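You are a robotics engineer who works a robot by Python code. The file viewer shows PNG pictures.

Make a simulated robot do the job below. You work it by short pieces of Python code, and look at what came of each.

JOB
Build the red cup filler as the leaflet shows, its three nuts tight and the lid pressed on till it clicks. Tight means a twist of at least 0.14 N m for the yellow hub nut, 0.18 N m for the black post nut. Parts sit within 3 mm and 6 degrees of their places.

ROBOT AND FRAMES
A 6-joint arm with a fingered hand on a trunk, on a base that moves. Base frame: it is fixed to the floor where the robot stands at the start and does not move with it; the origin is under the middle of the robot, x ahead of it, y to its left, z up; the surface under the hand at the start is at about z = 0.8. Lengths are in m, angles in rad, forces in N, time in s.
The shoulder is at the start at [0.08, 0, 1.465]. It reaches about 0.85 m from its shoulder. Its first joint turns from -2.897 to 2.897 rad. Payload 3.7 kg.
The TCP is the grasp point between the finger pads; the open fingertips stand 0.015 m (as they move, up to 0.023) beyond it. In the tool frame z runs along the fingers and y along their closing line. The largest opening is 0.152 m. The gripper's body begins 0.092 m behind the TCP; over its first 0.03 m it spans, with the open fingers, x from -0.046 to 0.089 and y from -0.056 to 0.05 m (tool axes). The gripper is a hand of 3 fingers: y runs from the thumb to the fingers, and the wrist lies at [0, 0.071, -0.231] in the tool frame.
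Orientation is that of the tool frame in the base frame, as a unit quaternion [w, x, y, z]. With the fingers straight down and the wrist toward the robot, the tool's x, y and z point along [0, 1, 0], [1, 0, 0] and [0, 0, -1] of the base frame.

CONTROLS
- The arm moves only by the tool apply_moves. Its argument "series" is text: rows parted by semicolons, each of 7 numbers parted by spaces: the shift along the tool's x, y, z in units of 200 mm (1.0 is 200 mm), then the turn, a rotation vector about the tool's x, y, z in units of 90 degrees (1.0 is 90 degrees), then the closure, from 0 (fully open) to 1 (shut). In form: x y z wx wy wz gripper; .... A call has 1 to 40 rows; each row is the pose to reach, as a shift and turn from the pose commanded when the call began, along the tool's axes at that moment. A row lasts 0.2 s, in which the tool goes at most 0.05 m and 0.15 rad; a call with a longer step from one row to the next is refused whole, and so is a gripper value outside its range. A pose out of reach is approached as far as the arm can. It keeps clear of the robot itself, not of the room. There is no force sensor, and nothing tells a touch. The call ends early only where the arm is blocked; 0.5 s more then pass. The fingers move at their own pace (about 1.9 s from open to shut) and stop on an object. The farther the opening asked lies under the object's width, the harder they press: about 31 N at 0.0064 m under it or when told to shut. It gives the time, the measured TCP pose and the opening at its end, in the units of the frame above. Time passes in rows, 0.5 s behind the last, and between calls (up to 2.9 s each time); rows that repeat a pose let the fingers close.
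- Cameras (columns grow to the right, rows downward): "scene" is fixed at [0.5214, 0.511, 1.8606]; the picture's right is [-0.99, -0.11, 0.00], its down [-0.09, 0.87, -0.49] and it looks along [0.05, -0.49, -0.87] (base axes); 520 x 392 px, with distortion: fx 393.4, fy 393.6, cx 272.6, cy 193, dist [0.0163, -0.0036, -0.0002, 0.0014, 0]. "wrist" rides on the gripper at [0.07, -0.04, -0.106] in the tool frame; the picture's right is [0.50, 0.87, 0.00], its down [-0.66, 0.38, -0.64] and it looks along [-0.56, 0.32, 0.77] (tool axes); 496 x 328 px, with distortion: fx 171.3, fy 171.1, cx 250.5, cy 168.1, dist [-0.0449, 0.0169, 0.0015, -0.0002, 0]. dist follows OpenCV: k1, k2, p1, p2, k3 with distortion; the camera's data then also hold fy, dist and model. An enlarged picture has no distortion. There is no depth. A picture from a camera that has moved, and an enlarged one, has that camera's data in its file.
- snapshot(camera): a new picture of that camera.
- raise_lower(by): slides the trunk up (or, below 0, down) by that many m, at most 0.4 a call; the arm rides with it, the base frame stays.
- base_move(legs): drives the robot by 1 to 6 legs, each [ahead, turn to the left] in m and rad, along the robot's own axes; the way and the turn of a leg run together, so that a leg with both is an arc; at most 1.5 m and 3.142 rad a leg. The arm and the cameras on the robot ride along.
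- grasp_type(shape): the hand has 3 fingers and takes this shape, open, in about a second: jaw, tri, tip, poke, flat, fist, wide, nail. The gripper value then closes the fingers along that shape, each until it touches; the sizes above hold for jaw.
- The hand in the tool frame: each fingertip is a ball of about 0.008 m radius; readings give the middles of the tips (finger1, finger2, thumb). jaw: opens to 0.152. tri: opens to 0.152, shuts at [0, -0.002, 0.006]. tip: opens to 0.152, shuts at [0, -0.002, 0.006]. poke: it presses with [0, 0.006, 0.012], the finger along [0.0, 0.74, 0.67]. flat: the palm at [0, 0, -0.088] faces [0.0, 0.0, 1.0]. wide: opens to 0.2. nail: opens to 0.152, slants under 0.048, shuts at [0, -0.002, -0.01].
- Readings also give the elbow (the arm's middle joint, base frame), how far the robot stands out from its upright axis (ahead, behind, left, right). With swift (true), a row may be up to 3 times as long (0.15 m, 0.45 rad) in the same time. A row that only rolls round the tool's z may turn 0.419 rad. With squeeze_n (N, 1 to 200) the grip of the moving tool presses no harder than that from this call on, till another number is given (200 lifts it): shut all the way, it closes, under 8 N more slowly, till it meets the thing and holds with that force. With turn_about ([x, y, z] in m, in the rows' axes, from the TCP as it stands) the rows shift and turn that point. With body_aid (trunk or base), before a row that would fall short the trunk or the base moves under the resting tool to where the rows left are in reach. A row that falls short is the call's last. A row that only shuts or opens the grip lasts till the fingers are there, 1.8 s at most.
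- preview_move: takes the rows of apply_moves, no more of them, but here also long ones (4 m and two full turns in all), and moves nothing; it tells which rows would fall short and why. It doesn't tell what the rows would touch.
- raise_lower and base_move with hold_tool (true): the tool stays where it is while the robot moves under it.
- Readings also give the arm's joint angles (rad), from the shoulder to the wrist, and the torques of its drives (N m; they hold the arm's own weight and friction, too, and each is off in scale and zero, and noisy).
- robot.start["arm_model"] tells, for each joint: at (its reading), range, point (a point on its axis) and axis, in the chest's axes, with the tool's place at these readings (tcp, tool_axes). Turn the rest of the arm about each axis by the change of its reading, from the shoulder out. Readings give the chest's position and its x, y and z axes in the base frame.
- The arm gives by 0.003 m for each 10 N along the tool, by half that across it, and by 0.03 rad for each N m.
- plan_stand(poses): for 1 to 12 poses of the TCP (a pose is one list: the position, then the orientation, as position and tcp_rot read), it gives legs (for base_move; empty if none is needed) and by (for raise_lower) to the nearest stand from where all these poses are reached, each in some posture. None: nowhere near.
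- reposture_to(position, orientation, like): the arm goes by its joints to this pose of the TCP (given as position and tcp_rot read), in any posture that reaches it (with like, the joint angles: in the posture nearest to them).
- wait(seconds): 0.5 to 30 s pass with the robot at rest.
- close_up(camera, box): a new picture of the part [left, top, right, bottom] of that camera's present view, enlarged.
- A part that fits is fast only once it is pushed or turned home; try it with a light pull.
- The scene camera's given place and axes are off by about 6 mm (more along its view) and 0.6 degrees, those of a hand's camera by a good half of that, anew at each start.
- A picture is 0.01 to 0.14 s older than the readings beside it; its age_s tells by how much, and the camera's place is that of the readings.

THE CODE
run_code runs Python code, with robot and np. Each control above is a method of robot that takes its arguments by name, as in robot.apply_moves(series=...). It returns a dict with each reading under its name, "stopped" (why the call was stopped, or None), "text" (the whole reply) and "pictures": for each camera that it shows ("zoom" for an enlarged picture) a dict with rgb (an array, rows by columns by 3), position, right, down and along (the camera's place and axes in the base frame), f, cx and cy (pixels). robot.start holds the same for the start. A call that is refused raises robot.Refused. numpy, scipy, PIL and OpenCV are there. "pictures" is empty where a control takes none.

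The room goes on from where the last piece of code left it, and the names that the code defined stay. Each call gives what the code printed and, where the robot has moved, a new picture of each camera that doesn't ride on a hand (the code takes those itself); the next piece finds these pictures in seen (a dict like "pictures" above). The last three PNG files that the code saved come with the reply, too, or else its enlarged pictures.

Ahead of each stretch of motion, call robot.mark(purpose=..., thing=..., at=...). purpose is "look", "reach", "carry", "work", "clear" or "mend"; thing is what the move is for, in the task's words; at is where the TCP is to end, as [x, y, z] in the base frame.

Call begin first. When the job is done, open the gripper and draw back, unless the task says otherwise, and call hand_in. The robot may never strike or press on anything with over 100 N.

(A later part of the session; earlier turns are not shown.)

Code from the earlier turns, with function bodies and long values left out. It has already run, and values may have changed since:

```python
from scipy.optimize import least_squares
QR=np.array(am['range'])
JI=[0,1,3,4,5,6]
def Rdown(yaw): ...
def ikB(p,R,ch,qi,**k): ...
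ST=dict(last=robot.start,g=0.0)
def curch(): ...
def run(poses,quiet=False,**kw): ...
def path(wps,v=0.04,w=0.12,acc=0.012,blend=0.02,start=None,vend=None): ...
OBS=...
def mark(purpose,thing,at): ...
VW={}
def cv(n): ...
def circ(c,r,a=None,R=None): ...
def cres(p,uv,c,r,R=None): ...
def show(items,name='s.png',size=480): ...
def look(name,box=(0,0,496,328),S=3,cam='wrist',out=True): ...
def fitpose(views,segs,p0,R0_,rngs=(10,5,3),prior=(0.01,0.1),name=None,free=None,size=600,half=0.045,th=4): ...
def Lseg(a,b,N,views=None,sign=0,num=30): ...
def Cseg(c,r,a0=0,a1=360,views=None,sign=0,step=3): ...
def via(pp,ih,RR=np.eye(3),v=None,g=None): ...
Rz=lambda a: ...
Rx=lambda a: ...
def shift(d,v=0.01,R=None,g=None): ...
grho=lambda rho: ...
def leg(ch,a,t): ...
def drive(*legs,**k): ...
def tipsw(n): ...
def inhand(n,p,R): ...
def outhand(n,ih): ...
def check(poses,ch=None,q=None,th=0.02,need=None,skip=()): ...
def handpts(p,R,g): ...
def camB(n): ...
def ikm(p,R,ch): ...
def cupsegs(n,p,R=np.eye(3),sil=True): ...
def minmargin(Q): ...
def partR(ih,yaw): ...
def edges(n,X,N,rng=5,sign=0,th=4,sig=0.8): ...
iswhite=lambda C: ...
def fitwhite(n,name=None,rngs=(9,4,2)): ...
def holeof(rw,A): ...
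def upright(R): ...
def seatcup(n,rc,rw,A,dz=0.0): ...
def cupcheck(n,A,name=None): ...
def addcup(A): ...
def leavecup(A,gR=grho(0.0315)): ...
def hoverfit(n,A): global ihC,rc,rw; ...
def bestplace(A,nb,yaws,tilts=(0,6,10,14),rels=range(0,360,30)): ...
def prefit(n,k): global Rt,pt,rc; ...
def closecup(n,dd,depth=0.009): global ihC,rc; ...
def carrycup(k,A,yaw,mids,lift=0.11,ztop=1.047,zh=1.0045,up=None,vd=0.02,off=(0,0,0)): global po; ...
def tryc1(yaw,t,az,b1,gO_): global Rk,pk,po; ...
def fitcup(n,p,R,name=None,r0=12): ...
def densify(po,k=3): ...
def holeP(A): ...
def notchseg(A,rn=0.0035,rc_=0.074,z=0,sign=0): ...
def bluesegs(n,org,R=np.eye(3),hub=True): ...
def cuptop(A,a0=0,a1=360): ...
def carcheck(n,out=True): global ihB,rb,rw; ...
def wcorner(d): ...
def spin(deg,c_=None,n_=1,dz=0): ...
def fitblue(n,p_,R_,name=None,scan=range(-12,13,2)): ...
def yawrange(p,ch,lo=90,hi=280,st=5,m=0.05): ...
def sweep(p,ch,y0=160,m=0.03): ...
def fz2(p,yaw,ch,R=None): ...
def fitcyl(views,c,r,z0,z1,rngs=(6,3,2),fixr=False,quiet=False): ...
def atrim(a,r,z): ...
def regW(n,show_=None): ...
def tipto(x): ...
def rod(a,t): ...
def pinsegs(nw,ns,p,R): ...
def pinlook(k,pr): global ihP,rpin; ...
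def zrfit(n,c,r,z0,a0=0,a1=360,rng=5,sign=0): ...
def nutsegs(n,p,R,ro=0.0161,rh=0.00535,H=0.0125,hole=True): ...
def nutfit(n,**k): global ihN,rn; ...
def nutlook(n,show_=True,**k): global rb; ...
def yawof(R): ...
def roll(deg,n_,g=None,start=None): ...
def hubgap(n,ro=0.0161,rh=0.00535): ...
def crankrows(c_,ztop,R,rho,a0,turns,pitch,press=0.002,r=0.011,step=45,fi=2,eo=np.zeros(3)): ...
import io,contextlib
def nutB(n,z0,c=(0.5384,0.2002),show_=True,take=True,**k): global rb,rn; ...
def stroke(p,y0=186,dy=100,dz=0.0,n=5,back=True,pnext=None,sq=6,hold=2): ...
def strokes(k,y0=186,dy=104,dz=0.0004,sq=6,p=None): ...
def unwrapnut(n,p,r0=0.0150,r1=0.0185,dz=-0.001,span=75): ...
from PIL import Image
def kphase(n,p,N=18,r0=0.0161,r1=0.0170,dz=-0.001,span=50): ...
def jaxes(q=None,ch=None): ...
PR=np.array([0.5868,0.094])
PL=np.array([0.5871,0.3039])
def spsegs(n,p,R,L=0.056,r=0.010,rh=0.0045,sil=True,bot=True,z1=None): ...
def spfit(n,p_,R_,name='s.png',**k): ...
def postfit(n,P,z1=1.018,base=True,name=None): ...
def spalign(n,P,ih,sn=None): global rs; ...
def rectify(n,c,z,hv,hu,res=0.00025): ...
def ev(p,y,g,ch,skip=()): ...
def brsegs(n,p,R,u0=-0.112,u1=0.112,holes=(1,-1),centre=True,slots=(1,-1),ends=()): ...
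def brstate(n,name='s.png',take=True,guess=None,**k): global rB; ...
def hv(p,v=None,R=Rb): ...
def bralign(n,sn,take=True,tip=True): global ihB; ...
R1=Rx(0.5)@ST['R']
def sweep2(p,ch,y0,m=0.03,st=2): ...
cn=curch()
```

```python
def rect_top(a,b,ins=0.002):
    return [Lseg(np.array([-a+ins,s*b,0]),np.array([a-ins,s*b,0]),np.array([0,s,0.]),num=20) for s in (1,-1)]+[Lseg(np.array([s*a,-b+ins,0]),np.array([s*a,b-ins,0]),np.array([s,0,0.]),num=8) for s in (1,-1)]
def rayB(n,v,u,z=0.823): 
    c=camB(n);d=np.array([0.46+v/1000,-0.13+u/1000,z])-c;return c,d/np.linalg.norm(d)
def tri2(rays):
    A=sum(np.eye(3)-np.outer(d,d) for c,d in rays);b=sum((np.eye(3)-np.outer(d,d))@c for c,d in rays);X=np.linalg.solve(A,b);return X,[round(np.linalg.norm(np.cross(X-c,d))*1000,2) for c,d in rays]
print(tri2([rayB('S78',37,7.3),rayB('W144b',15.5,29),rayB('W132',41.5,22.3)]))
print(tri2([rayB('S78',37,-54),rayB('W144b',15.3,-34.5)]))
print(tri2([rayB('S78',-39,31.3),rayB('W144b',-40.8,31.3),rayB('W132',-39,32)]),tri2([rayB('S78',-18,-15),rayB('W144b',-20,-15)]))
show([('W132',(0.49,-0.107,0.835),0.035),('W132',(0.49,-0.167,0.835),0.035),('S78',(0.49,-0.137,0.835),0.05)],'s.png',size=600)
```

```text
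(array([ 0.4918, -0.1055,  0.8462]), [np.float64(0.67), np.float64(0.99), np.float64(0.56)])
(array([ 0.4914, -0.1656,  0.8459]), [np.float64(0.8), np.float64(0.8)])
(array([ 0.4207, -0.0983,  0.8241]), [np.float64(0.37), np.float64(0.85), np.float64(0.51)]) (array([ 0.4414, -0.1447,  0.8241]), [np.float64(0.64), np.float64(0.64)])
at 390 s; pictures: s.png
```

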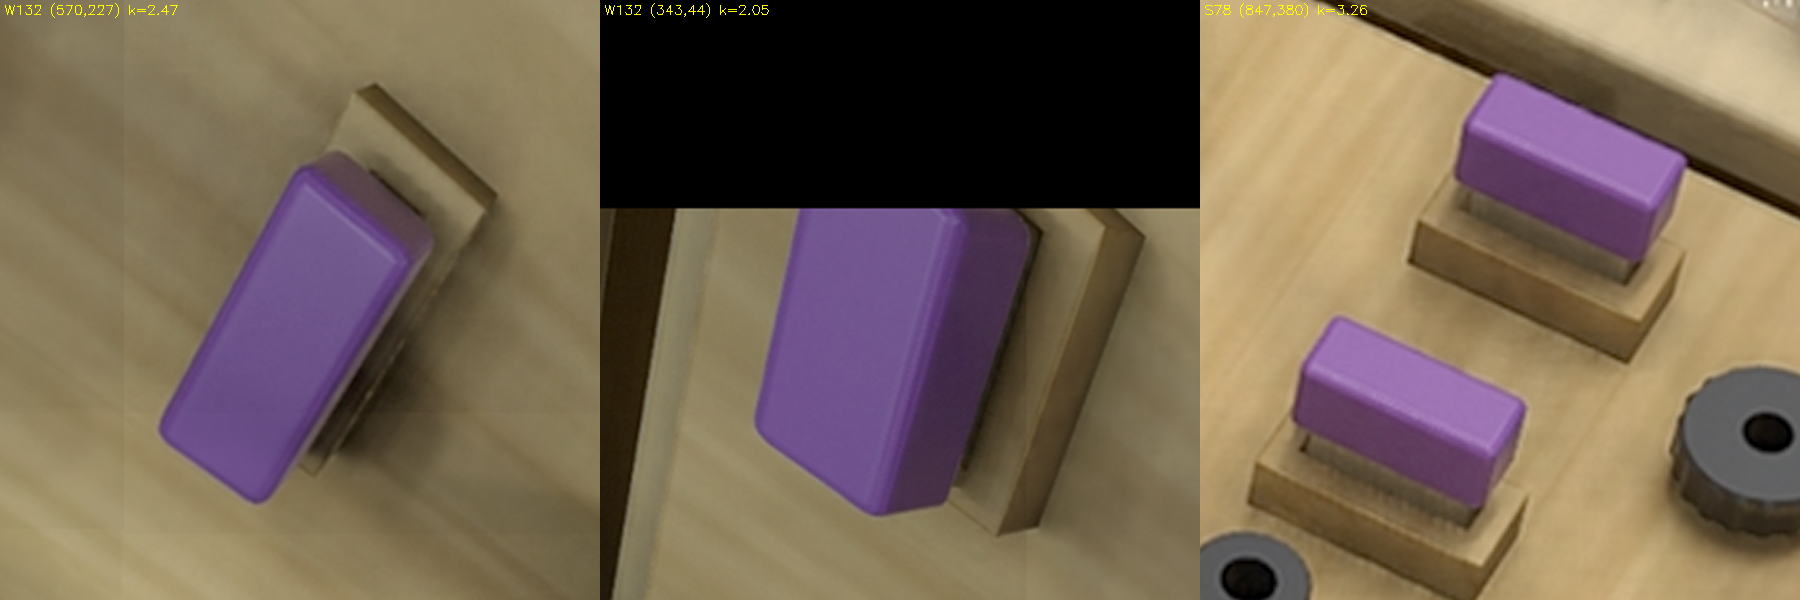

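```python
BR1=np.array([0.4918,-0.1055,0.846]);BR2=np.array([0.4915,-0.1656,0.846]);NA=np.array([0.4207,-0.0983,0.8238]);NB=np.array([0.4415,-0.1446,0.8238])
for k,b in (('1',BR1),('2',BR2)):
    OBS['br'+k]=('b',[b[0]-0.018,b[1]-0.007,0.8],[b[0]+0.018,b[1]+0.007,0.846]);OBS['hold'+k]=('b',[b[0]-0.022,b[1]-0.0095,0.8],[b[0]+0.022,b[1]+0.0095,0.824])
OBS['nA']=('c',NA[:2],0.015,0.8,0.824);OBS['nB']=('c',NB[:2],0.015,0.8,0.824)
OBS['bridge']=('b',[0.561,0.077,1.007],[0.6135,0.3215,1.015]);OBS['cradle']=('b',[0.709,-0.16,0.8],[0.783,0.012,0.814])
gN=grho(0.027);cR=leg(curch(),-0.08,0)
for y in range(60,150,10):
    print(y,ev(NA+[0,0,0.0025],y,gN,cR,skip=('nA','tray','table')),ev(NB+[0,0,0.0025],y,gN,leg(curch(),-0.02,0),skip=('nA','nB','tray','table')))
```

```text
60 (np.float64(0.46), np.float64(0.92), -5, 'br1', 'fing') (np.float64(0.54), np.float64(1.03), 1, 'hold2', 'fing')
70 (np.float64(0.54), np.float64(1.0), -1, 'br1', 'fing') (np.float64(0.63), np.float64(1.1), 6, 'hold2', 'fing')
80 (np.float64(0.62), np.float64(1.07), 6, 'nB', 'fing') (np.float64(0.73), np.float64(1.16), 4, 'br1', 'fing')
90 (np.float64(0.72), np.float64(1.13), 1, 'nB', 'fing') (np.float64(0.84), np.float64(1.21), -3, 'br1', 'fing')
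100 (np.float64(0.83), np.float64(1.19), -3, 'nB', 'fing') (np.float64(0.95), np.float64(1.26), -8, 'br1', 'fing')
110 (np.float64(0.94), np.float64(1.24), -5, 'nB', 'fing') (np.float64(0.9), np.float64(1.3), -8, 'br1', 'fing')
120 (np.float64(0.93), np.float64(1.28), -4, 'nB', 'fing') (np.float64(0.67), np.float64(1.33), -3, 'br1', 'fing')
130 (np.float64(0.71), np.float64(1.31), -2, 'nB', 'fing') (np.float64(0.41), np.float64(1.35), -4, 'br2', 'fing')
140 (np.float64(0.45), np.float64(1.34), 1, 'nB', 'fing') (np.float64(0.1), np.float64(1.36), -9, 'br2', 'fing')
at 390 s; pictures: none, as the robot has not moved
```

```python
p0=ST['p'].copy();g1=grho(0.0415)
ps0=[(p0,ST['R'],g1)]
ps=path([(p0+[0,0,0.04],None,g1,0.015)],start=ps0[-1])
mark('clear','grey bridge',p0+[0,0,0.04]);run(ps0+ps)
look('W156',(100,0,420,230),S=5,out=False);brstate('W156',take=False,name=None,guess=(np.array([0.5872,0.1998,1.015]),np.eye(3)),holes=())
mark('reach','black post nut',NA)
drive((-0.08,0))
ps=path([(np.array([0.45,0.01,1.035]),Rdown(118),gN),(NA+[0,0.005,0.10],Rdown(85),gN),(NA+[-0.0005,-0.0005,0.032],Rdown(80),gN,0.025)],v=0.045,blend=0.03)
Q=check(ps,need=0.004);print(minmargin(Q),len(ps));assert minmargin(Q)>0.05
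run(ps)
look('W157',(170,60,330,200),S=6)
```

```text
t 392.1 tcp [0.5859 0.1638 1.057 ] err mm [-0.0683 -1.7227  0.683 ] rot err deg [-0.11  0.14  0.21] w 0.0681 stop None
  q [-0.016, 0.386, 0.0, 1.778, -0.469, -1.644, -2.435] tau [0.24, 9.34, -0.04, 2.65, -0.33, 0.44, -0.17] chest [0.0724 0.0358 1.4752] tips [[0.0372, 0.0211, 0.0061], [-0.0363, 0.0212, 0.0067], [0.0, -0.0414, 0.0061]]
fit [0.587  0.1996 1.0149] rot deg [-0.2   0.   -0.15] med res 0.15 n 246
tcp in part [-0.0007 -0.0363  0.0416] yaw 149.99 tips [array([-0.0375, -0.0576,  0.0343]), array([-0.0008,  0.006 ,  0.037 ]), array([ 0.0352, -0.0567,  0.0345])]
t 393.8 tcp [0.5099 0.1402 1.0572] err mm [-0.4253 -0.9469  0.6358] rot err deg [-0.1   0.13  0.2 ] w 0.0681 stop None
  q [-0.016, 0.386, 0.0, 1.777, -0.469, -1.644, -2.433] tau [0.0, 8.83, 0.1, 3.15, -0.39, 0.59, -0.09] chest [-0.0033  0.0114  1.4755] tips [[0.0372, 0.0211, 0.0061], [-0.0363, 0.0212, 0.0067], [0.0, -0.0414, 0.0061]]
[0.0017, 0.0107, -0.122] [0.0018, 0.0117, 1.4755] [[0.9927, -0.1208, -0.0001], [0.1208, 0.9927, 0.0], [0.0001, 0.0, 1.0]]
rows 15 ik err 0.0 limit margin 0.22 max step 0.11 end q [ 0.49  0.22  0.    1.24 -0.7  -1.48 -1.5 ]
  near: {'br1': (16.4, 14, 'fing'), 'nA': (19.3, 14, 'fing')}
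0.22047885353109775 15
t 397.1 tcp [ 0.4204 -0.1     0.8567] err mm [ 0.2252 -1.2284  0.9   ] rot err deg [0.07 0.36 0.04] w 0.0378 stop None
  q [0.497, 0.229, 0.0, 1.232, -0.7, -1.485, -1.513] tau [0.62, 6.67, 0.18, 3.21, -0.55, -0.04, -0.08] chest [-0.0028  0.0113  1.4755] tips [[0.0242, 0.0137, 0.0054], [-0.0235, 0.0138, 0.0057], [0.0001, -0.0267, 0.006]]
at 397 s; pictures: scene, W157.png
```

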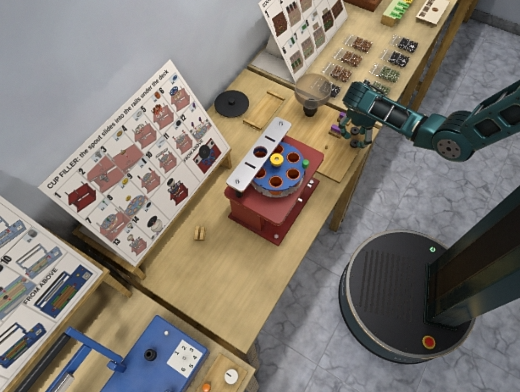

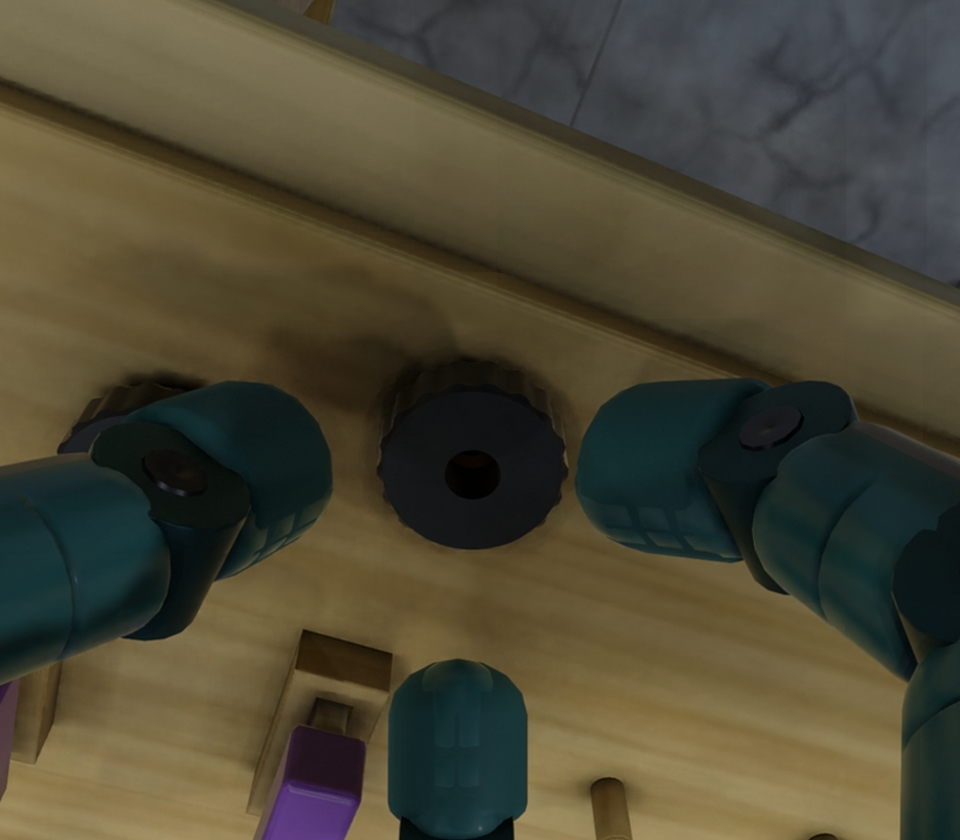

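```python
def circfit(n,c,r,z,a0,a1,rngs=(12,5,2),th=2):
    x=np.r_[c[:2],r]
    for rg in rngs:
        cc=np.r_[x[:2],z];X=circ(cc,x[2],np.radians(np.arange(a0,a1,3)));e=edges(n,X,(X-cc)/x[2],rng=rg,th=th)
        x=least_squares(lambda x:cres(cv(n),e,np.r_[x[:2],z],x[2]),x,x_scale=1e-3,loss='cauchy').x
    return x,len(e)
az=np.degrees(np.arctan2(*(camB('W157')-NA)[[1,0]]))
print(circfit('W157',NA,0.00425,0.8238,0,360),circfit('W157',NA,0.014,0.8238,az+110,az+250))
print(circfit('S78',NA,0.00425,0.8238,0,360,rngs=(4,2)),circfit('S78',NA,0.014,0.8238,0,360,rngs=(4,2)))
def bnsegs(n,p,R,ro=0.0140,rh=0.00425,hole=True):
    d=R.T@(camB(n)-p);az=np.degrees(np.arctan2(d[1],d[0]))
    sg=[Cseg([0,0,0],ro,az-32,az+32,step=2),Cseg([0,0,0],ro,az+115,az+245,step=3)]
    if hole: sg.append(Cseg([0,0,0],rh,step=5))
    return sg
rk=fitpose(['W157'],bnsegs('W157',NA,np.eye(3)),NA,np.eye(3),rngs=(12,5,2),prior=(0.003,0.003,0.002,0.002,0.002,0.001),th=1.5,name='s.png',half=0.03,size=700)
print(tipsw('W157')[0],inhand('W157',*rk)[0])
```

```text
(array([ 0.4218, -0.0978,  0.0044]), 120) (array([ 0.4217, -0.0978,  0.0141]), 41)
(array([ 0.4207, -0.0979,  0.0043]), 120) (array([ 0.4207, -0.098 ,  0.0141]), 108)
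fit [ 0.4215 -0.0979  0.8244] rot deg [-0.    0.05 -0.  ] med res 0.47 n 137
[ 0.4208 -0.1003  0.8564] [-0.0005  0.0024  0.032 ]
at 397 s; pictures: s.png
```

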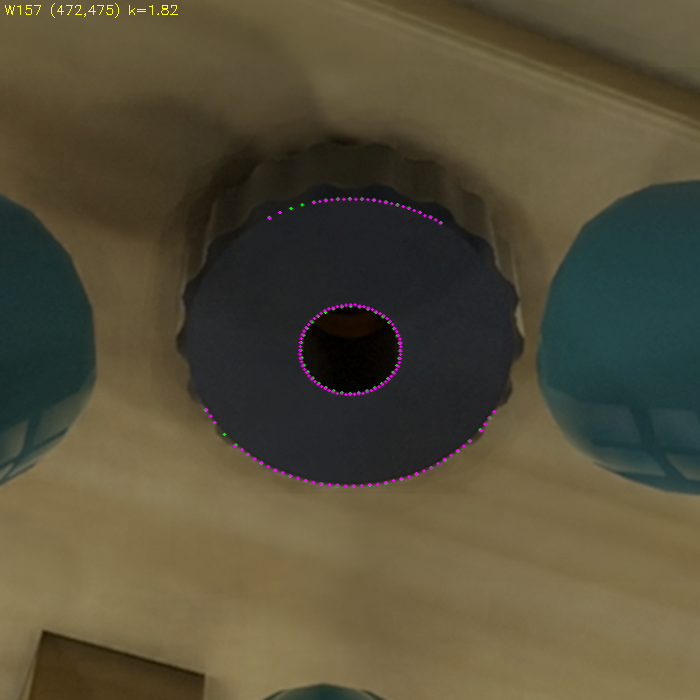

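```python
def bnfit(n,p_,R_,name='s.png',prior=(0.003,0.003,0.002,0.002,0.002,0.001),hole=True,rngs=(12,5,2)):
    return fitpose([n],bnsegs(n,p_,R_,0.0141,0.00435,hole),p_,R_,rngs=rngs,prior=prior,th=1.5,name=name,half=0.03,size=700)
rk=bnfit('W157',*rk,name=None)
show([('W157',rk[0],0.025,[circ(rk[0]-[0,0,h],0.0148,np.radians(np.arange(az-40,az+40,4))) for h in (0.001,0.010,0.012)])],'a.png',size=600)
tp,tR=tipsw('W157');goal=rk[0]+[0,0,0.003]-tR@np.array([-0.0005,0.0002,0]);d=goal-tp;print(d)
run(path([shift([d[0],d[1],-0.012],0.012),shift(d,0.008)],blend=0.004))
look('W158',(170,80,330,220),S=6,out=False);rk=bnfit('W158',*rk);print(tipsw('W158')[0],inhand('W158',*rk)[0])
```

```text
fit [ 0.4221 -0.0977  0.8233] rot deg [-0.    0.08 -0.  ] med res 0.18 n 138
[ 0.0008  0.0024 -0.0301]
t 398.2 tcp [ 0.4221 -0.0981  0.826 ] err mm [ 1.0608 -1.7007  0.2849] rot err deg [-0.04  0.34  0.15] w 0.0378 stop None
  q [0.49, 0.264, 0.0, 1.059, -0.712, -1.384, -1.419] tau [-0.26, 7.41, 0.45, 2.8, -0.56, -0.03, -0.06] chest [-0.0029  0.0113  1.4755] tips [[0.0242, 0.0137, 0.0054], [-0.0235, 0.0138, 0.0057], [0.0001, -0.0267, 0.006]]
fit [ 0.4223 -0.098   0.8232] rot deg [-0.01  0.1  -0.  ] med res 0.31 n 145
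[ 0.4218 -0.0982  0.8258] [-0.0005  0.0002  0.0027]
at 398 s; pictures: scene, a.png, s.png
```

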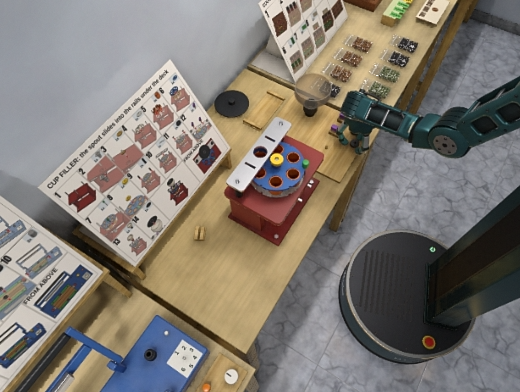

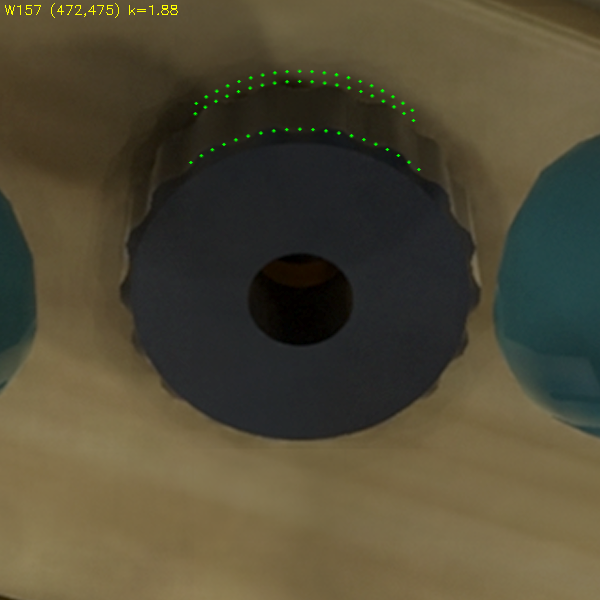

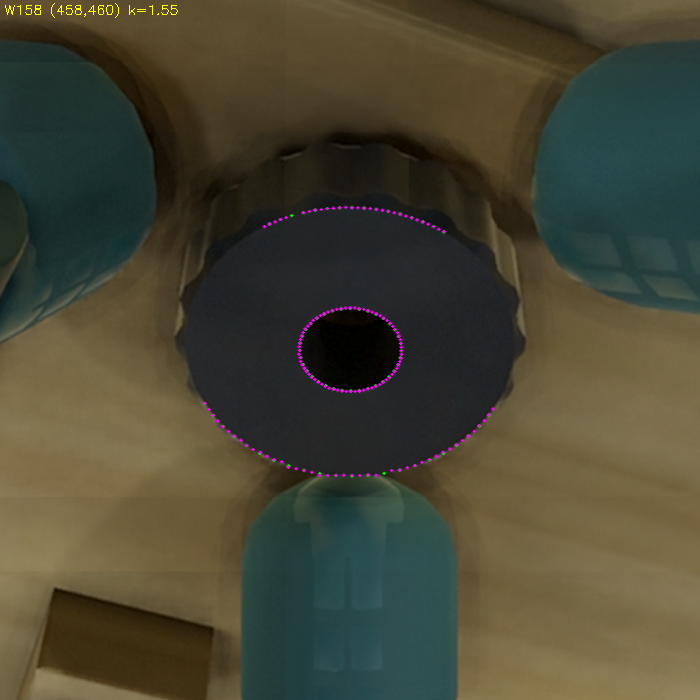

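```python
run([(ST['p'],ST['R'],grho(0.0225)),(ST['p'],ST['R'],0.95),(ST['p'],ST['R'],0.95),(ST['p'],ST['R'],0.95)],squeeze_n=8)
fr=(0.003,0.003,0.002,0.05,0.05,0.001)
look('W159',(170,80,330,220),S=6,out=False);rk=bnfit('W159',*rk,prior=fr);ihK=inhand('W159',*rk);print(tipsw('W159')[0],ihK[0])
```

```text
t 400.0 tcp [ 0.4221 -0.0979  0.8262] err mm [ 1.1095 -1.5679  0.4849] rot err deg [0.07 0.36 0.15] w 0.0301 stop None
  q [0.49, 0.264, 0.0, 1.061, -0.712, -1.384, -1.419] tau [-0.17, 7.1, 0.37, 2.65, -0.51, -0.09, -0.06] chest [-0.0031  0.0114  1.4755] tips [[0.0179, 0.0114, 0.0044], [-0.0168, 0.0107, 0.0044], [-0.0007, -0.0208, 0.0051]]
fit [ 0.4222 -0.0987  0.8242] rot deg [1.03 0.24 0.  ] med res 0.28 n 141
[ 0.4218 -0.0981  0.8261] [-0.0005 -0.0006  0.0019]
at 400 s; pictures: scene, s.png
```

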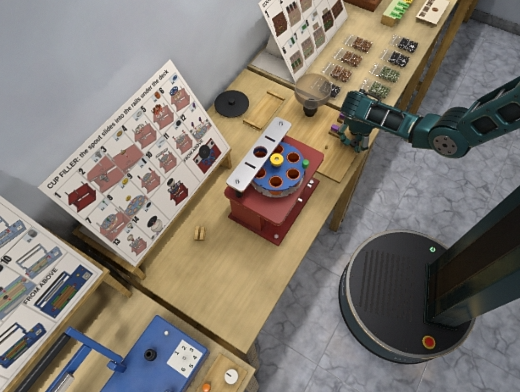

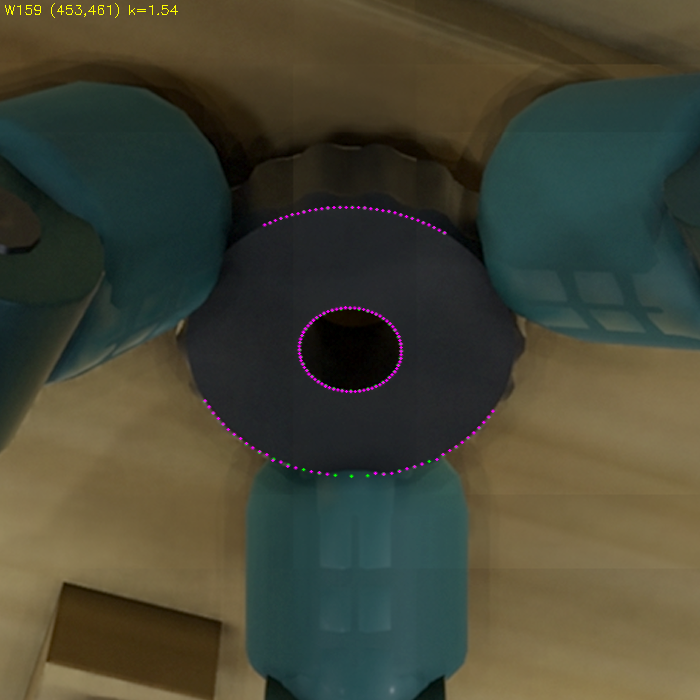

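```python
p0=ST['p'].copy();PRt=np.array([0.5872,0.0947,1.026]);TK=0.011
Rp=partR(ihK,170);tp,tR,_=via(PRt+[-0.0008,0,TK+0.016],ihK,Rp)
ps=path([(p0+[0,0,0.010],None,None,0.006),(p0+[0,0.003,0.07],Rdown(84),None),(np.array([0.46,-0.025,1.02]),Rdown(115),None),(tp+[-0.03,-0.02,0.02],Rz(-12)@tR,None),(tp,tR,None,0.02)],v=0.045,blend=0.02)
Q=check([(p,R,grho(0.021)) for p,R,g in ps],skip=('nA','tray','table'),need=0.003);print(minmargin(Q),len(ps));assert minmargin(Q)>0.04
mark('carry','black post nut',PRt+[0,0,0.01]);run(ps)
look('W160',(130,20,370,220),S=5);rk=bnfit('W160',*outhand('W160',ihK),prior=fr,name=None);ihK=inhand('W160',*rk);print(tipsw('W160')[0],ihK[0])
look('S160',(255,100,305,150),S=6,cam='scene')
```

```text
rows 21 ik err 1e-05 limit margin 0.163 max step 0.14 end q [ 0.15  0.51  0.    1.54 -0.22 -1.37 -2.84]
  near: {'postR': (19.7, 20, 'fing'), 'br1': (9.9, 0, 'fing'), 'hold1': (13.3, 0, 'fing'), 'nB': (10.3, 0, 'fing')}
0.16273690572741817 21
t 404.7 tcp [0.5864 0.0934 1.0542] err mm [ 0.674  -0.9276 -0.6518] rot err deg [0.13 0.01 0.02] w 0.0298 stop None
  q [0.155, 0.511, 0.0, 1.541, -0.216, -1.37, -2.843] tau [-0.7, 10.57, 0.56, 3.76, -0.32, 0.5, -0.07] chest [-0.0031  0.0113  1.4755] tips [[0.0179, 0.0114, 0.0044], [-0.0168, 0.0107, 0.0044], [-0.0007, -0.0208, 0.0051]]
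fit [0.5881 0.0925 1.0537] rot deg [ 0.02 -0.44 89.87] med res 0.12 n 141
[0.5874 0.0925 1.055 ] [-0.0001 -0.0007  0.0014]
at 405 s; pictures: scene, W160.png, S160.png
```

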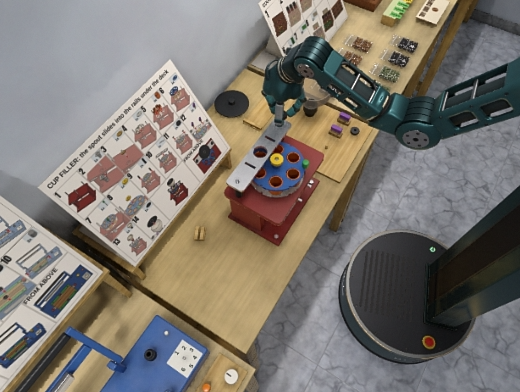

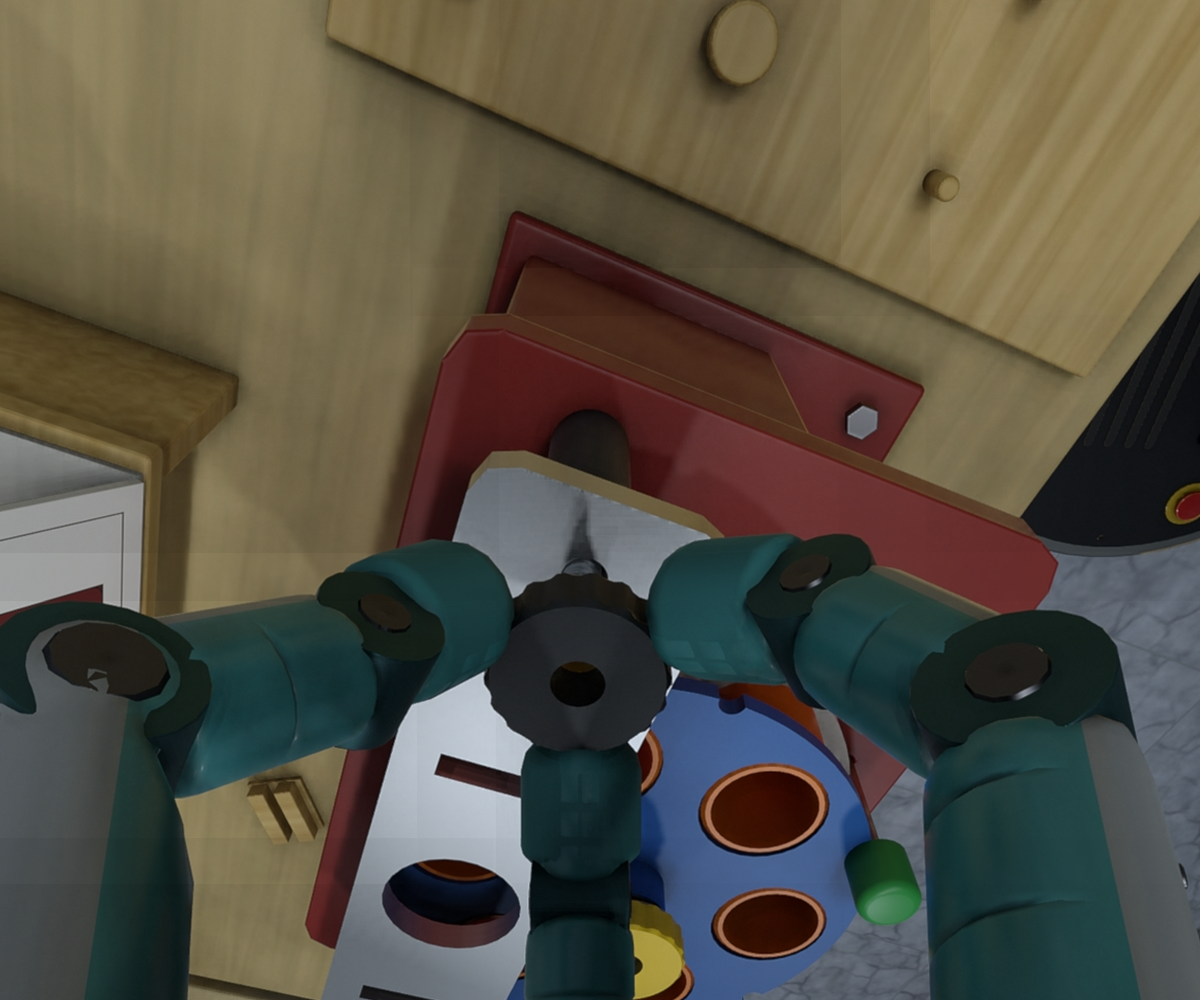

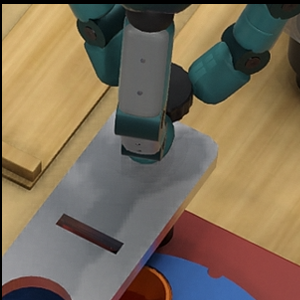

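```python
BR0=np.array([0.5872,0.1998,1.015])
def vis(n,X,extra=()):
    """mask of points not hidden by the hand (model spheres) or extra spheres"""
    tp,tR=tipsw(n);tips=VW[n]['tips'];rho=np.mean(np.linalg.norm(tips[:,:2],axis=1))
    S=handpts(tp,tR,grho(rho))[:43].copy();S[:,3]+=0.002
    if len(extra): S=np.r_[S,np.array(extra)]
    c=camB(n);D=X-c;L=np.linalg.norm(D,axis=1);D=D/L[:,None];t=(S[:,:3]-c)@D.T
    d2=((S[:,:3]-c)**2).sum(1)[:,None]-t**2
    return ~((d2<S[:,3:4]**2)&(t>0)&(t<L[None])).any(0)
def masked(n,segs,p,R,extra=()):
    out=[]
    for sg in segs:
        m=vis(n,p+sg[0]@R.T,extra);idx=np.where(m)[0]
        for g_ in np.split(idx,np.where(np.diff(idx)>1)[0]+1):
            if len(g_)>=4: out.append((sg[0][g_],sg[1][g_])+tuple(sg[2:]))
    return out
def brref(n,extra=(),name='a.png',side=-1,p0_=None):
    p_=BR0 if p0_ is None else p0_;R_=Rz(-0.15)
    u0,u1=(-0.112,0.03) if side<0 else (-0.03,0.112)
    sg=masked(n,brsegs(n,p_,R_,u0=u0,u1=u1,holes=(),slots=(side,),ends=(side,)),p_,R_,extra)
    r_=fitpose([n],sg,p_,R_,rngs=(14,6,3,2),prior=(0.003,0.003,0.002,0.002,0.002,0.005),th=3)
    if name:
        X=np.vstack([r_[0]+s[0]@r_[1].T for s in sg]);h=r_[0]+r_[1]@[0,side*0.105,0]
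        show([(n,h+[0,-side*0.02,0],0.07,[X,circ(h,0.0045,np.radians(np.arange(0,360,20)))])],name,size=900)
    return r_
rB=brref('W160',[(*(rk[0]-[0,0,0.005]),0.0165)])
hole=rB[0]+rB[1]@[0,-0.105,0];print('hole',hole,'nut bottom - hole',((rk[0]+rk[1]@[0,0,-TK]-hole)*1000).round(2))
```

```text
fit [0.5874 0.1997 1.0154] rot deg [-0.05 -0.02 -0.06] med res 0.19 n 129
hole [0.5873 0.0947 1.0155] nut bottom - hole [ 0.88 -2.17 27.2 ]
at 405 s; pictures: a.png
```

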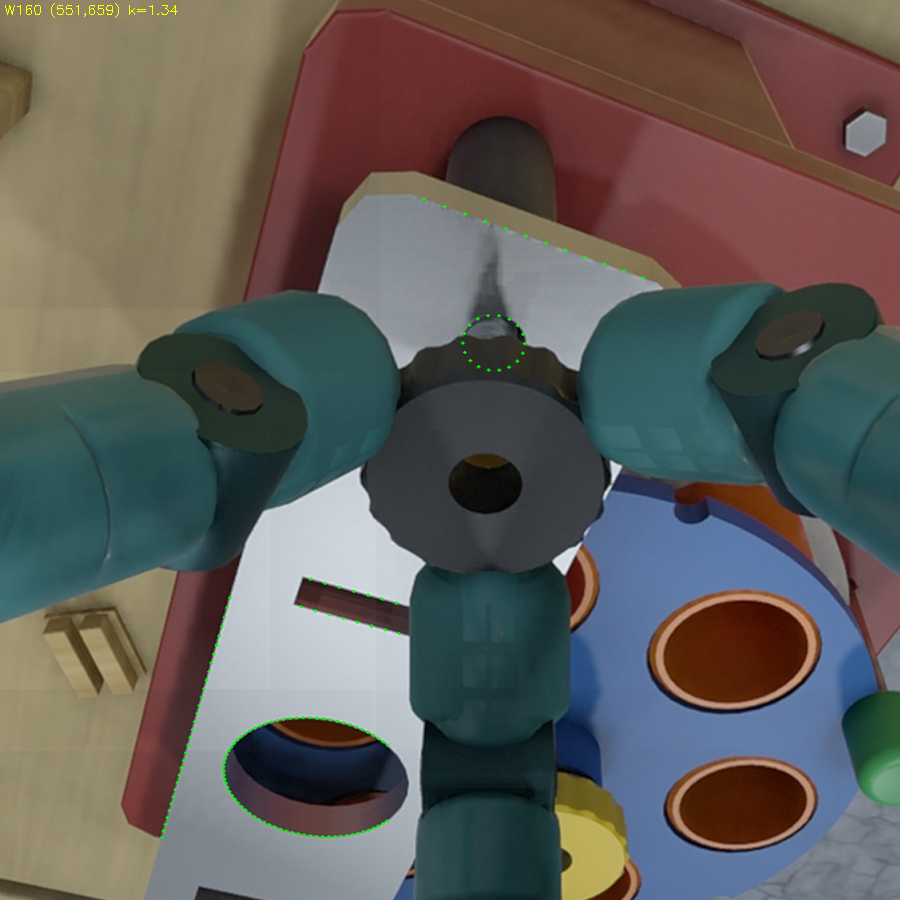

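```python
def nalign(n,side,poff=(0.0004,0.0002),name='a.png'):
    global rk,ihK,rB
    look(n,(130,20,370,230),S=5,out=False)
    with contextlib.redirect_stdout(io.StringIO()):
        rk=bnfit(n,*outhand(n,ihK),prior=fr,name=None,rngs=(8,4,2));ihK=inhand(n,*rk)
        rB=brref(n,[(*(rk[0]-[0,0,0.005]),0.0165)],side=side,name=name)
    post=rB[0]+rB[1]@[0,side*0.105,0]+np.r_[poff,0];d=rk[0]+rk[1]@[0,0,-TK]-post
    print(n,'nut bottom - post foot mm',(d*1000).round(2),'tilt',np.degrees(rk[1][:2,2]-rB[1][:2,2]).round(2),'in hand',ihK[0],'bridge',rB[0]);return d
R1=upright(rk[1])@rk[1].T@ST['R']
run(path([(ST['p']+[-0.0005,0.0024,-0.008],R1,None),(ST['p']+[-0.0005,0.0024,-0.0142],R1,None,0.004)],v=0.008,blend=0.002))
d=nalign('W161',-1)
```

```text
t 405.6 tcp [0.585  0.0955 1.0417] err mm [-0.2393 -1.227   1.0482] rot err deg [0.22 0.04 0.02] w 0.0302 stop None
  q [0.148, 0.501, 0.0, 1.503, -0.225, -1.332, -2.827] tau [-0.39, 10.6, -0.11, 3.35, -0.23, 0.63, -0.1] chest [-0.0031  0.0114  1.4755] tips [[0.0179, 0.0114, 0.0044], [-0.0168, 0.0107, 0.0044], [-0.0007, -0.0208, 0.0051]]
W161 nut bottom - post foot mm [-0.78  0.3  12.67] tilt [-0.43 -0.09] in hand [-0.0002 -0.0005  0.0013] bridge [0.5863 0.1997 1.0154]
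at 406 s; pictures: scene, a.png
```

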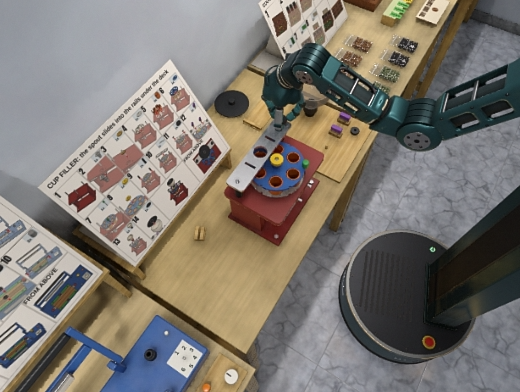

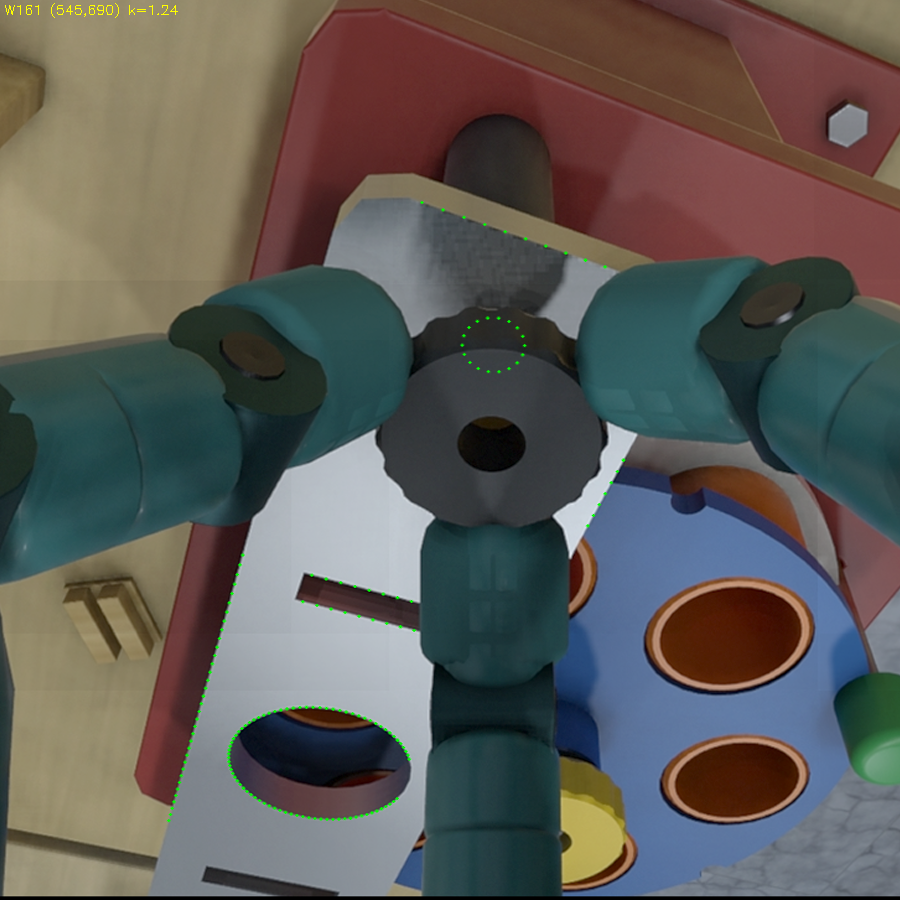

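```python
run(path([shift([0.0007,-0.0002,-0.001]),shift([0.0007,-0.0002,-0.0052])],v=0.002,blend=0))
d=nalign('W162',-1)
```

```text
t 406.3 tcp [0.5872 0.0956 1.0364] err mm [ 1.2117 -0.9127  0.9482] rot err deg [0.13 0.11 0.02] w 0.0299 stop None
  q [0.15, 0.499, 0.0, 1.487, -0.225, -1.314, -2.826] tau [0.44, 10.01, 0.38, 3.69, -0.35, 0.42, -0.21] chest [-0.0028  0.0119  1.4753] tips [[0.0179, 0.0114, 0.0044], [-0.0182, 0.0101, 0.005], [-0.0007, -0.0208, 0.0051]]
W162 nut bottom - post foot mm [ 0.29 -0.16  7.51] tilt [-0.4   0.39] in hand [-0.0004 -0.0004  0.0013] bridge [0.5877 0.1997 1.0155]
at 406 s; pictures: scene, a.png
```

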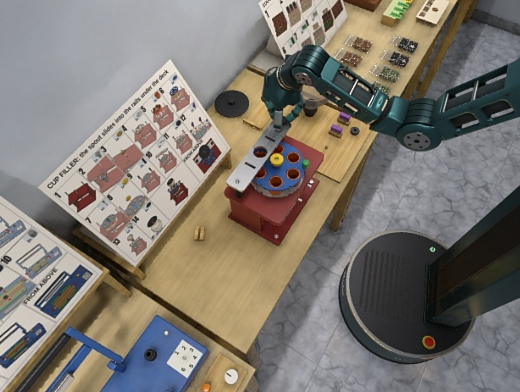

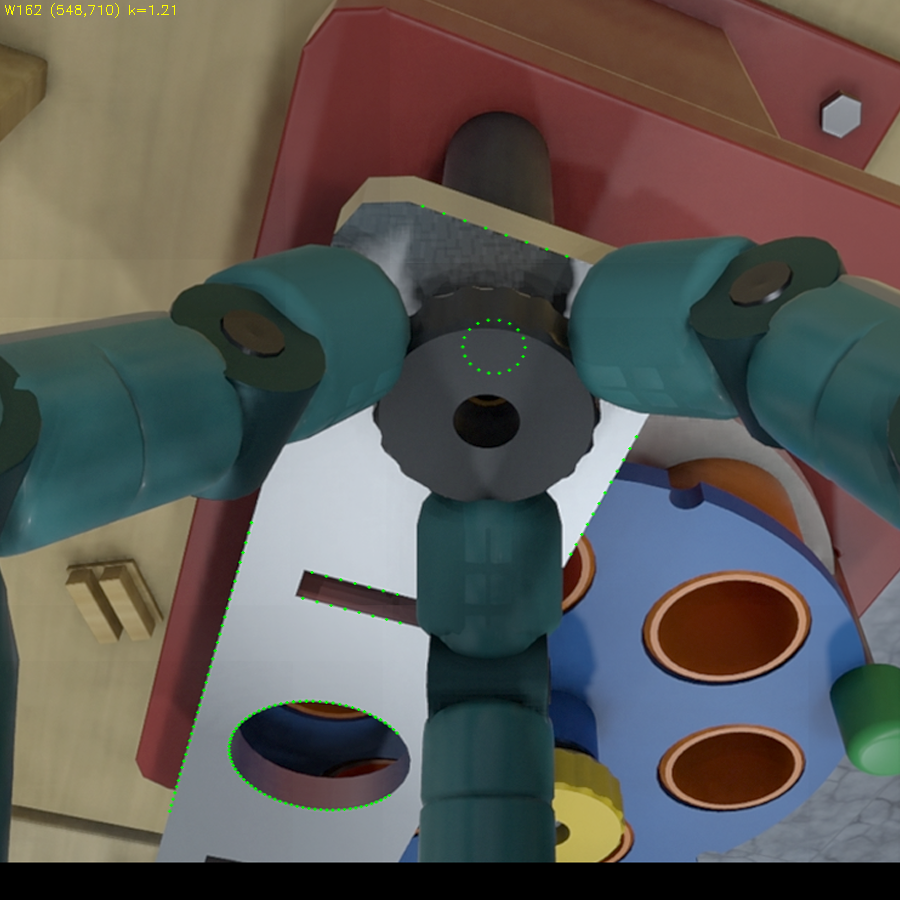

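```python
p0=ST['p'].copy();R0c=ST['R'].copy();print(yawof(R0c),np.degrees(R0c[:2,2]))
ps=[(p0-[0,0,0.0006],R0c,ST['g'])]+[(p0-[0,0,0.0006+0.001*i/12],Rz(-98*i/12)@R0c,ST['g']) for i in range(1,13)]
Q=check([(p,R,grho(0.021)) for p,R,g in ps],skip=('postR',));print(minmargin(Q));assert minmargin(Q)>0.025
mark('work','black post nut',ps[-1][0]);run(ps)
d=nalign('W163',-1)
```

```text
170.004692872047 [ 0.6363 -0.3917]
rows 13 ik err 2e-05 limit margin 0.06 max step 0.15 end q [ 0.08  0.9   0.    0.7  -0.64 -1.95 -1.16]
  near: {'bridge': (2.9, 12, 'fing'), 'spR': (13.1, 10, 'fing')}
0.060181391383164584
t 409.4 tcp [0.5873 0.095  1.0353] err mm [ 1.3731 -1.4992  1.4482] rot err deg [-0.13 -0.17  0.13] w 0.0301 stop None
  q [0.075, 0.904, 0.0, 0.7, -0.642, -1.946, -1.159] tau [-0.64, 12.19, -0.03, 1.74, -0.08, -0.49, -0.29] chest [-0.0034  0.0112  1.4745] tips [[0.0179, 0.0114, 0.0044], [-0.0182, 0.0101, 0.005], [0.0002, -0.0197, 0.0055]]
W163 nut bottom - post foot mm [ 0.45 -1.03  7.38] tilt [0.68 0.22] in hand [-0.0008 -0.0002  0.001 ] bridge [0.5868 0.1998 1.0152]
at 409 s; pictures: scene, a.png
```

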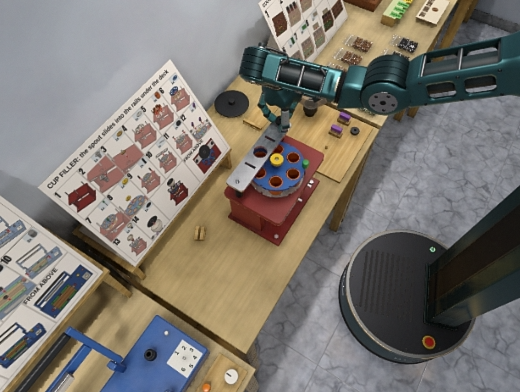

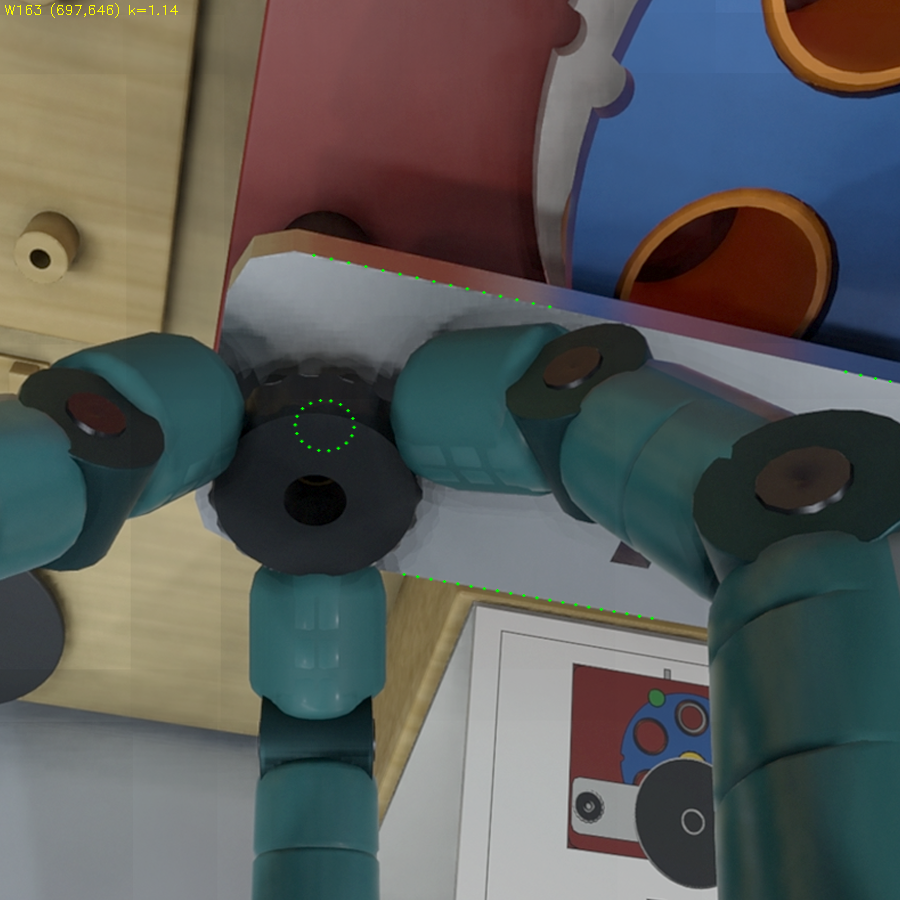

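```python
gKo=grho(0.0265);gKs=grho(0.015);gKm=grho(0.0228)
def kstrokes(k,y0,dy,dz,p=None,zmin=0,last_back=True):
    p=ST['p'].copy() if p is None else np.array(p,float);ps=[];n=int(np.ceil(dy/23.6))
    for j in range(k):
        p=np.r_[p[:2],max(zmin,p[2]-dz)]
        ps+=[(p,Rdown(y0),gKm),(p,Rdown(y0),gKs)]
        ps+=[(p,Rdown(y0-dy*i/n),gKs) for i in range(1,n+1)]
        if j==k-1 and not last_back: break
        ps+=[(p,Rdown(y0-dy),gKo)]
        ps+=[(p,Rdown(y0-dy+dy*i/n),gKo) for i in range(1,n+1)]
    return ps
def kmeas(n,side,h,poff=(0.0004,0.0002),name='s.png'):
    global rk,rB
    look(n,(130,20,370,230),S=5,out=False)
    with contextlib.redirect_stdout(io.StringIO()):
        rB=brref(n,[(*(BR0+[0,side*0.105,h+TK-0.005]),0.0175)],side=side,name=None)
        post=rB[0]+rB[1]@[0,side*0.105,0]+np.r_[poff,0]
        rk=bnfit(n,post+[0,0,h+TK],np.eye(3),prior=(0.0002,0.0002,0.003,0.005,0.005,0.001),name=name,rngs=(14,6,3,2))
    d=rk[0]-[0,0,TK]-post;tp=tipsw(n)[0]
    print(n,'gap etc mm',(d*1000).round(2),'tcp-nut top mm',((tp-rk[0])*1000).round(1),'tcp over bridge',round((tp[2]-post[2])*1000,1));return d[2]
p1=ST['p'].copy();p2=p1+[-0.0002,0.0004,0.0]
ps=[(p1,ST['R'],gKo),(p2,Rdown(72),gKo)]+[(p2,Rdown(72+20*i),gKo) for i in range(1,6)]
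run(ps,squeeze_n=6);h=kmeas('W164',-1,0.0073,name=None)
ps=kstrokes(2,172,104,0.00036)
Q=check(ps,skip=('postR',));print(minmargin(Q));assert minmargin(Q)>0.025
run(ps);h=kmeas('W165',-1,h-0.0007)
```

```text
t 412.5 tcp [0.5873 0.0958 1.0344] err mm [ 1.5512 -1.138   0.5482] rot err deg [-0.16 -0.02  0.23] w 0.0364 stop None
  q [0.157, 0.501, 0.0, 1.482, -0.195, -1.309, -2.864] tau [-0.33, 10.26, 0.44, 4.01, -0.3, 0.58, -0.09] chest [-0.0033  0.0118  1.4755] tips [[0.0232, 0.0131, 0.0062], [-0.0233, 0.013, 0.0063], [-0.0003, -0.0272, 0.0062]]
W164 gap etc mm [0.17 0.12 6.91] tcp-nut top mm [-1.1 -0.3  0.5] tcp over bridge 18.4
rows 26 ik err 1e-05 limit margin 0.044 max step 0.38 end q [ 0.16  0.5   0.    1.48 -0.2  -1.31 -2.86]
  near: {'bridge': (2.4, 13, 'fing'), 'spR': (9.8, 17, 'fing')}
0.04419277745139061
t 420.6 tcp [0.587  0.0952 1.0332] err mm [ 1.2655 -1.711   0.0682] rot err deg [-0.25  0.04  0.33] w 0.0363 stop None
  q [0.157, 0.501, 0.0, 1.477, -0.197, -1.306, -2.868] tau [0.44, 10.46, 0.14, 3.18, -0.17, 0.66, -0.13] chest [-0.003   0.012   1.4755] tips [[0.0232, 0.0131, 0.0062], [-0.0219, 0.0127, 0.0062], [-0.0003, -0.0272, 0.0062]]
W165 gap etc mm [0.14 0.19 6.12] tcp-nut top mm [-0.7 -0.5  0.3] tcp over bridge 17.4
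at 421 s; pictures: scene, s.png
```

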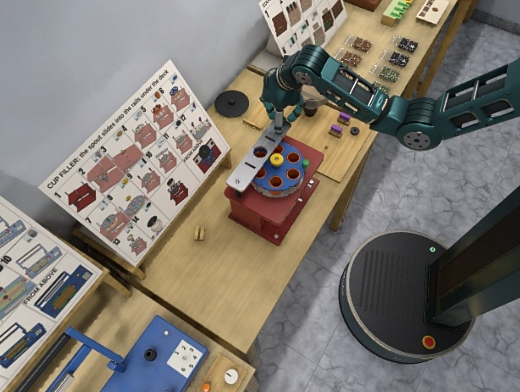

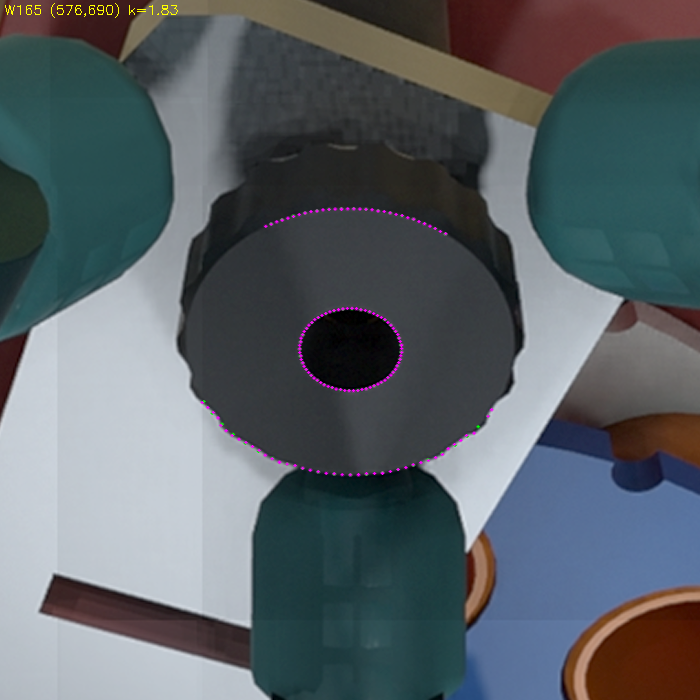

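```python
zmin=ST['p'][2]-0.0030;pk=ST['p']+[0.0007,0.0004,0]
for b in range(4):
    ps=kstrokes(3,173,110,0.00030,p=pk,zmin=zmin);pk=ps[-1][0]
    Q=check(ps,skip=('postR','bridge'));assert minmargin(Q)>0.025
    mark('work','black post nut',pk);r=run(ps,quiet=True)
    if r['stopped']: break
    h=kmeas('W166',-1,h-0.0011)
```

```text
rows 39 ik err 0.0 limit margin 0.041 max step 0.41 end q [ 0.16  0.5   0.    1.47 -0.18 -1.3  -2.88]
  near: {'spR': (8.9, 30, 'fing')}
W166 gap etc mm [0.15 0.16 5.07] tcp-nut top mm [-0.6 -0.4  1.1] tcp over bridge 17.2
rows 39 ik err 1e-05 limit margin 0.05 max step 0.41 end q [ 0.16  0.5   0.    1.47 -0.18 -1.29 -2.88]
  near: {'spR': (8.0, 30, 'fing')}
W166 gap etc mm [0.14 0.13 3.84] tcp-nut top mm [-0.5 -0.3  1. ] tcp over bridge 15.8
rows 39 ik err 0.0 limit margin 0.049 max step 0.41 end q [ 0.16  0.5   0.    1.47 -0.18 -1.29 -2.88]
  near: {'spR': (7.1, 30, 'fing')}
W166 gap etc mm [-0.2  -0.17  2.39] tcp-nut top mm [-0.3 -0.5  1.5] tcp over bridge 14.8
rows 39 ik err 1e-05 limit margin 0.056 max step 0.41 end q [ 0.16  0.5   0.    1.47 -0.18 -1.29 -2.88]
  near: {'spR': (6.8, 17, 'fing')}
W166 gap etc mm [-0.97 -0.23  1.85] tcp-nut top mm [-1.1 -0.1  2.5] tcp over bridge 15.3
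at 467 s; pictures: scene, s.png
```

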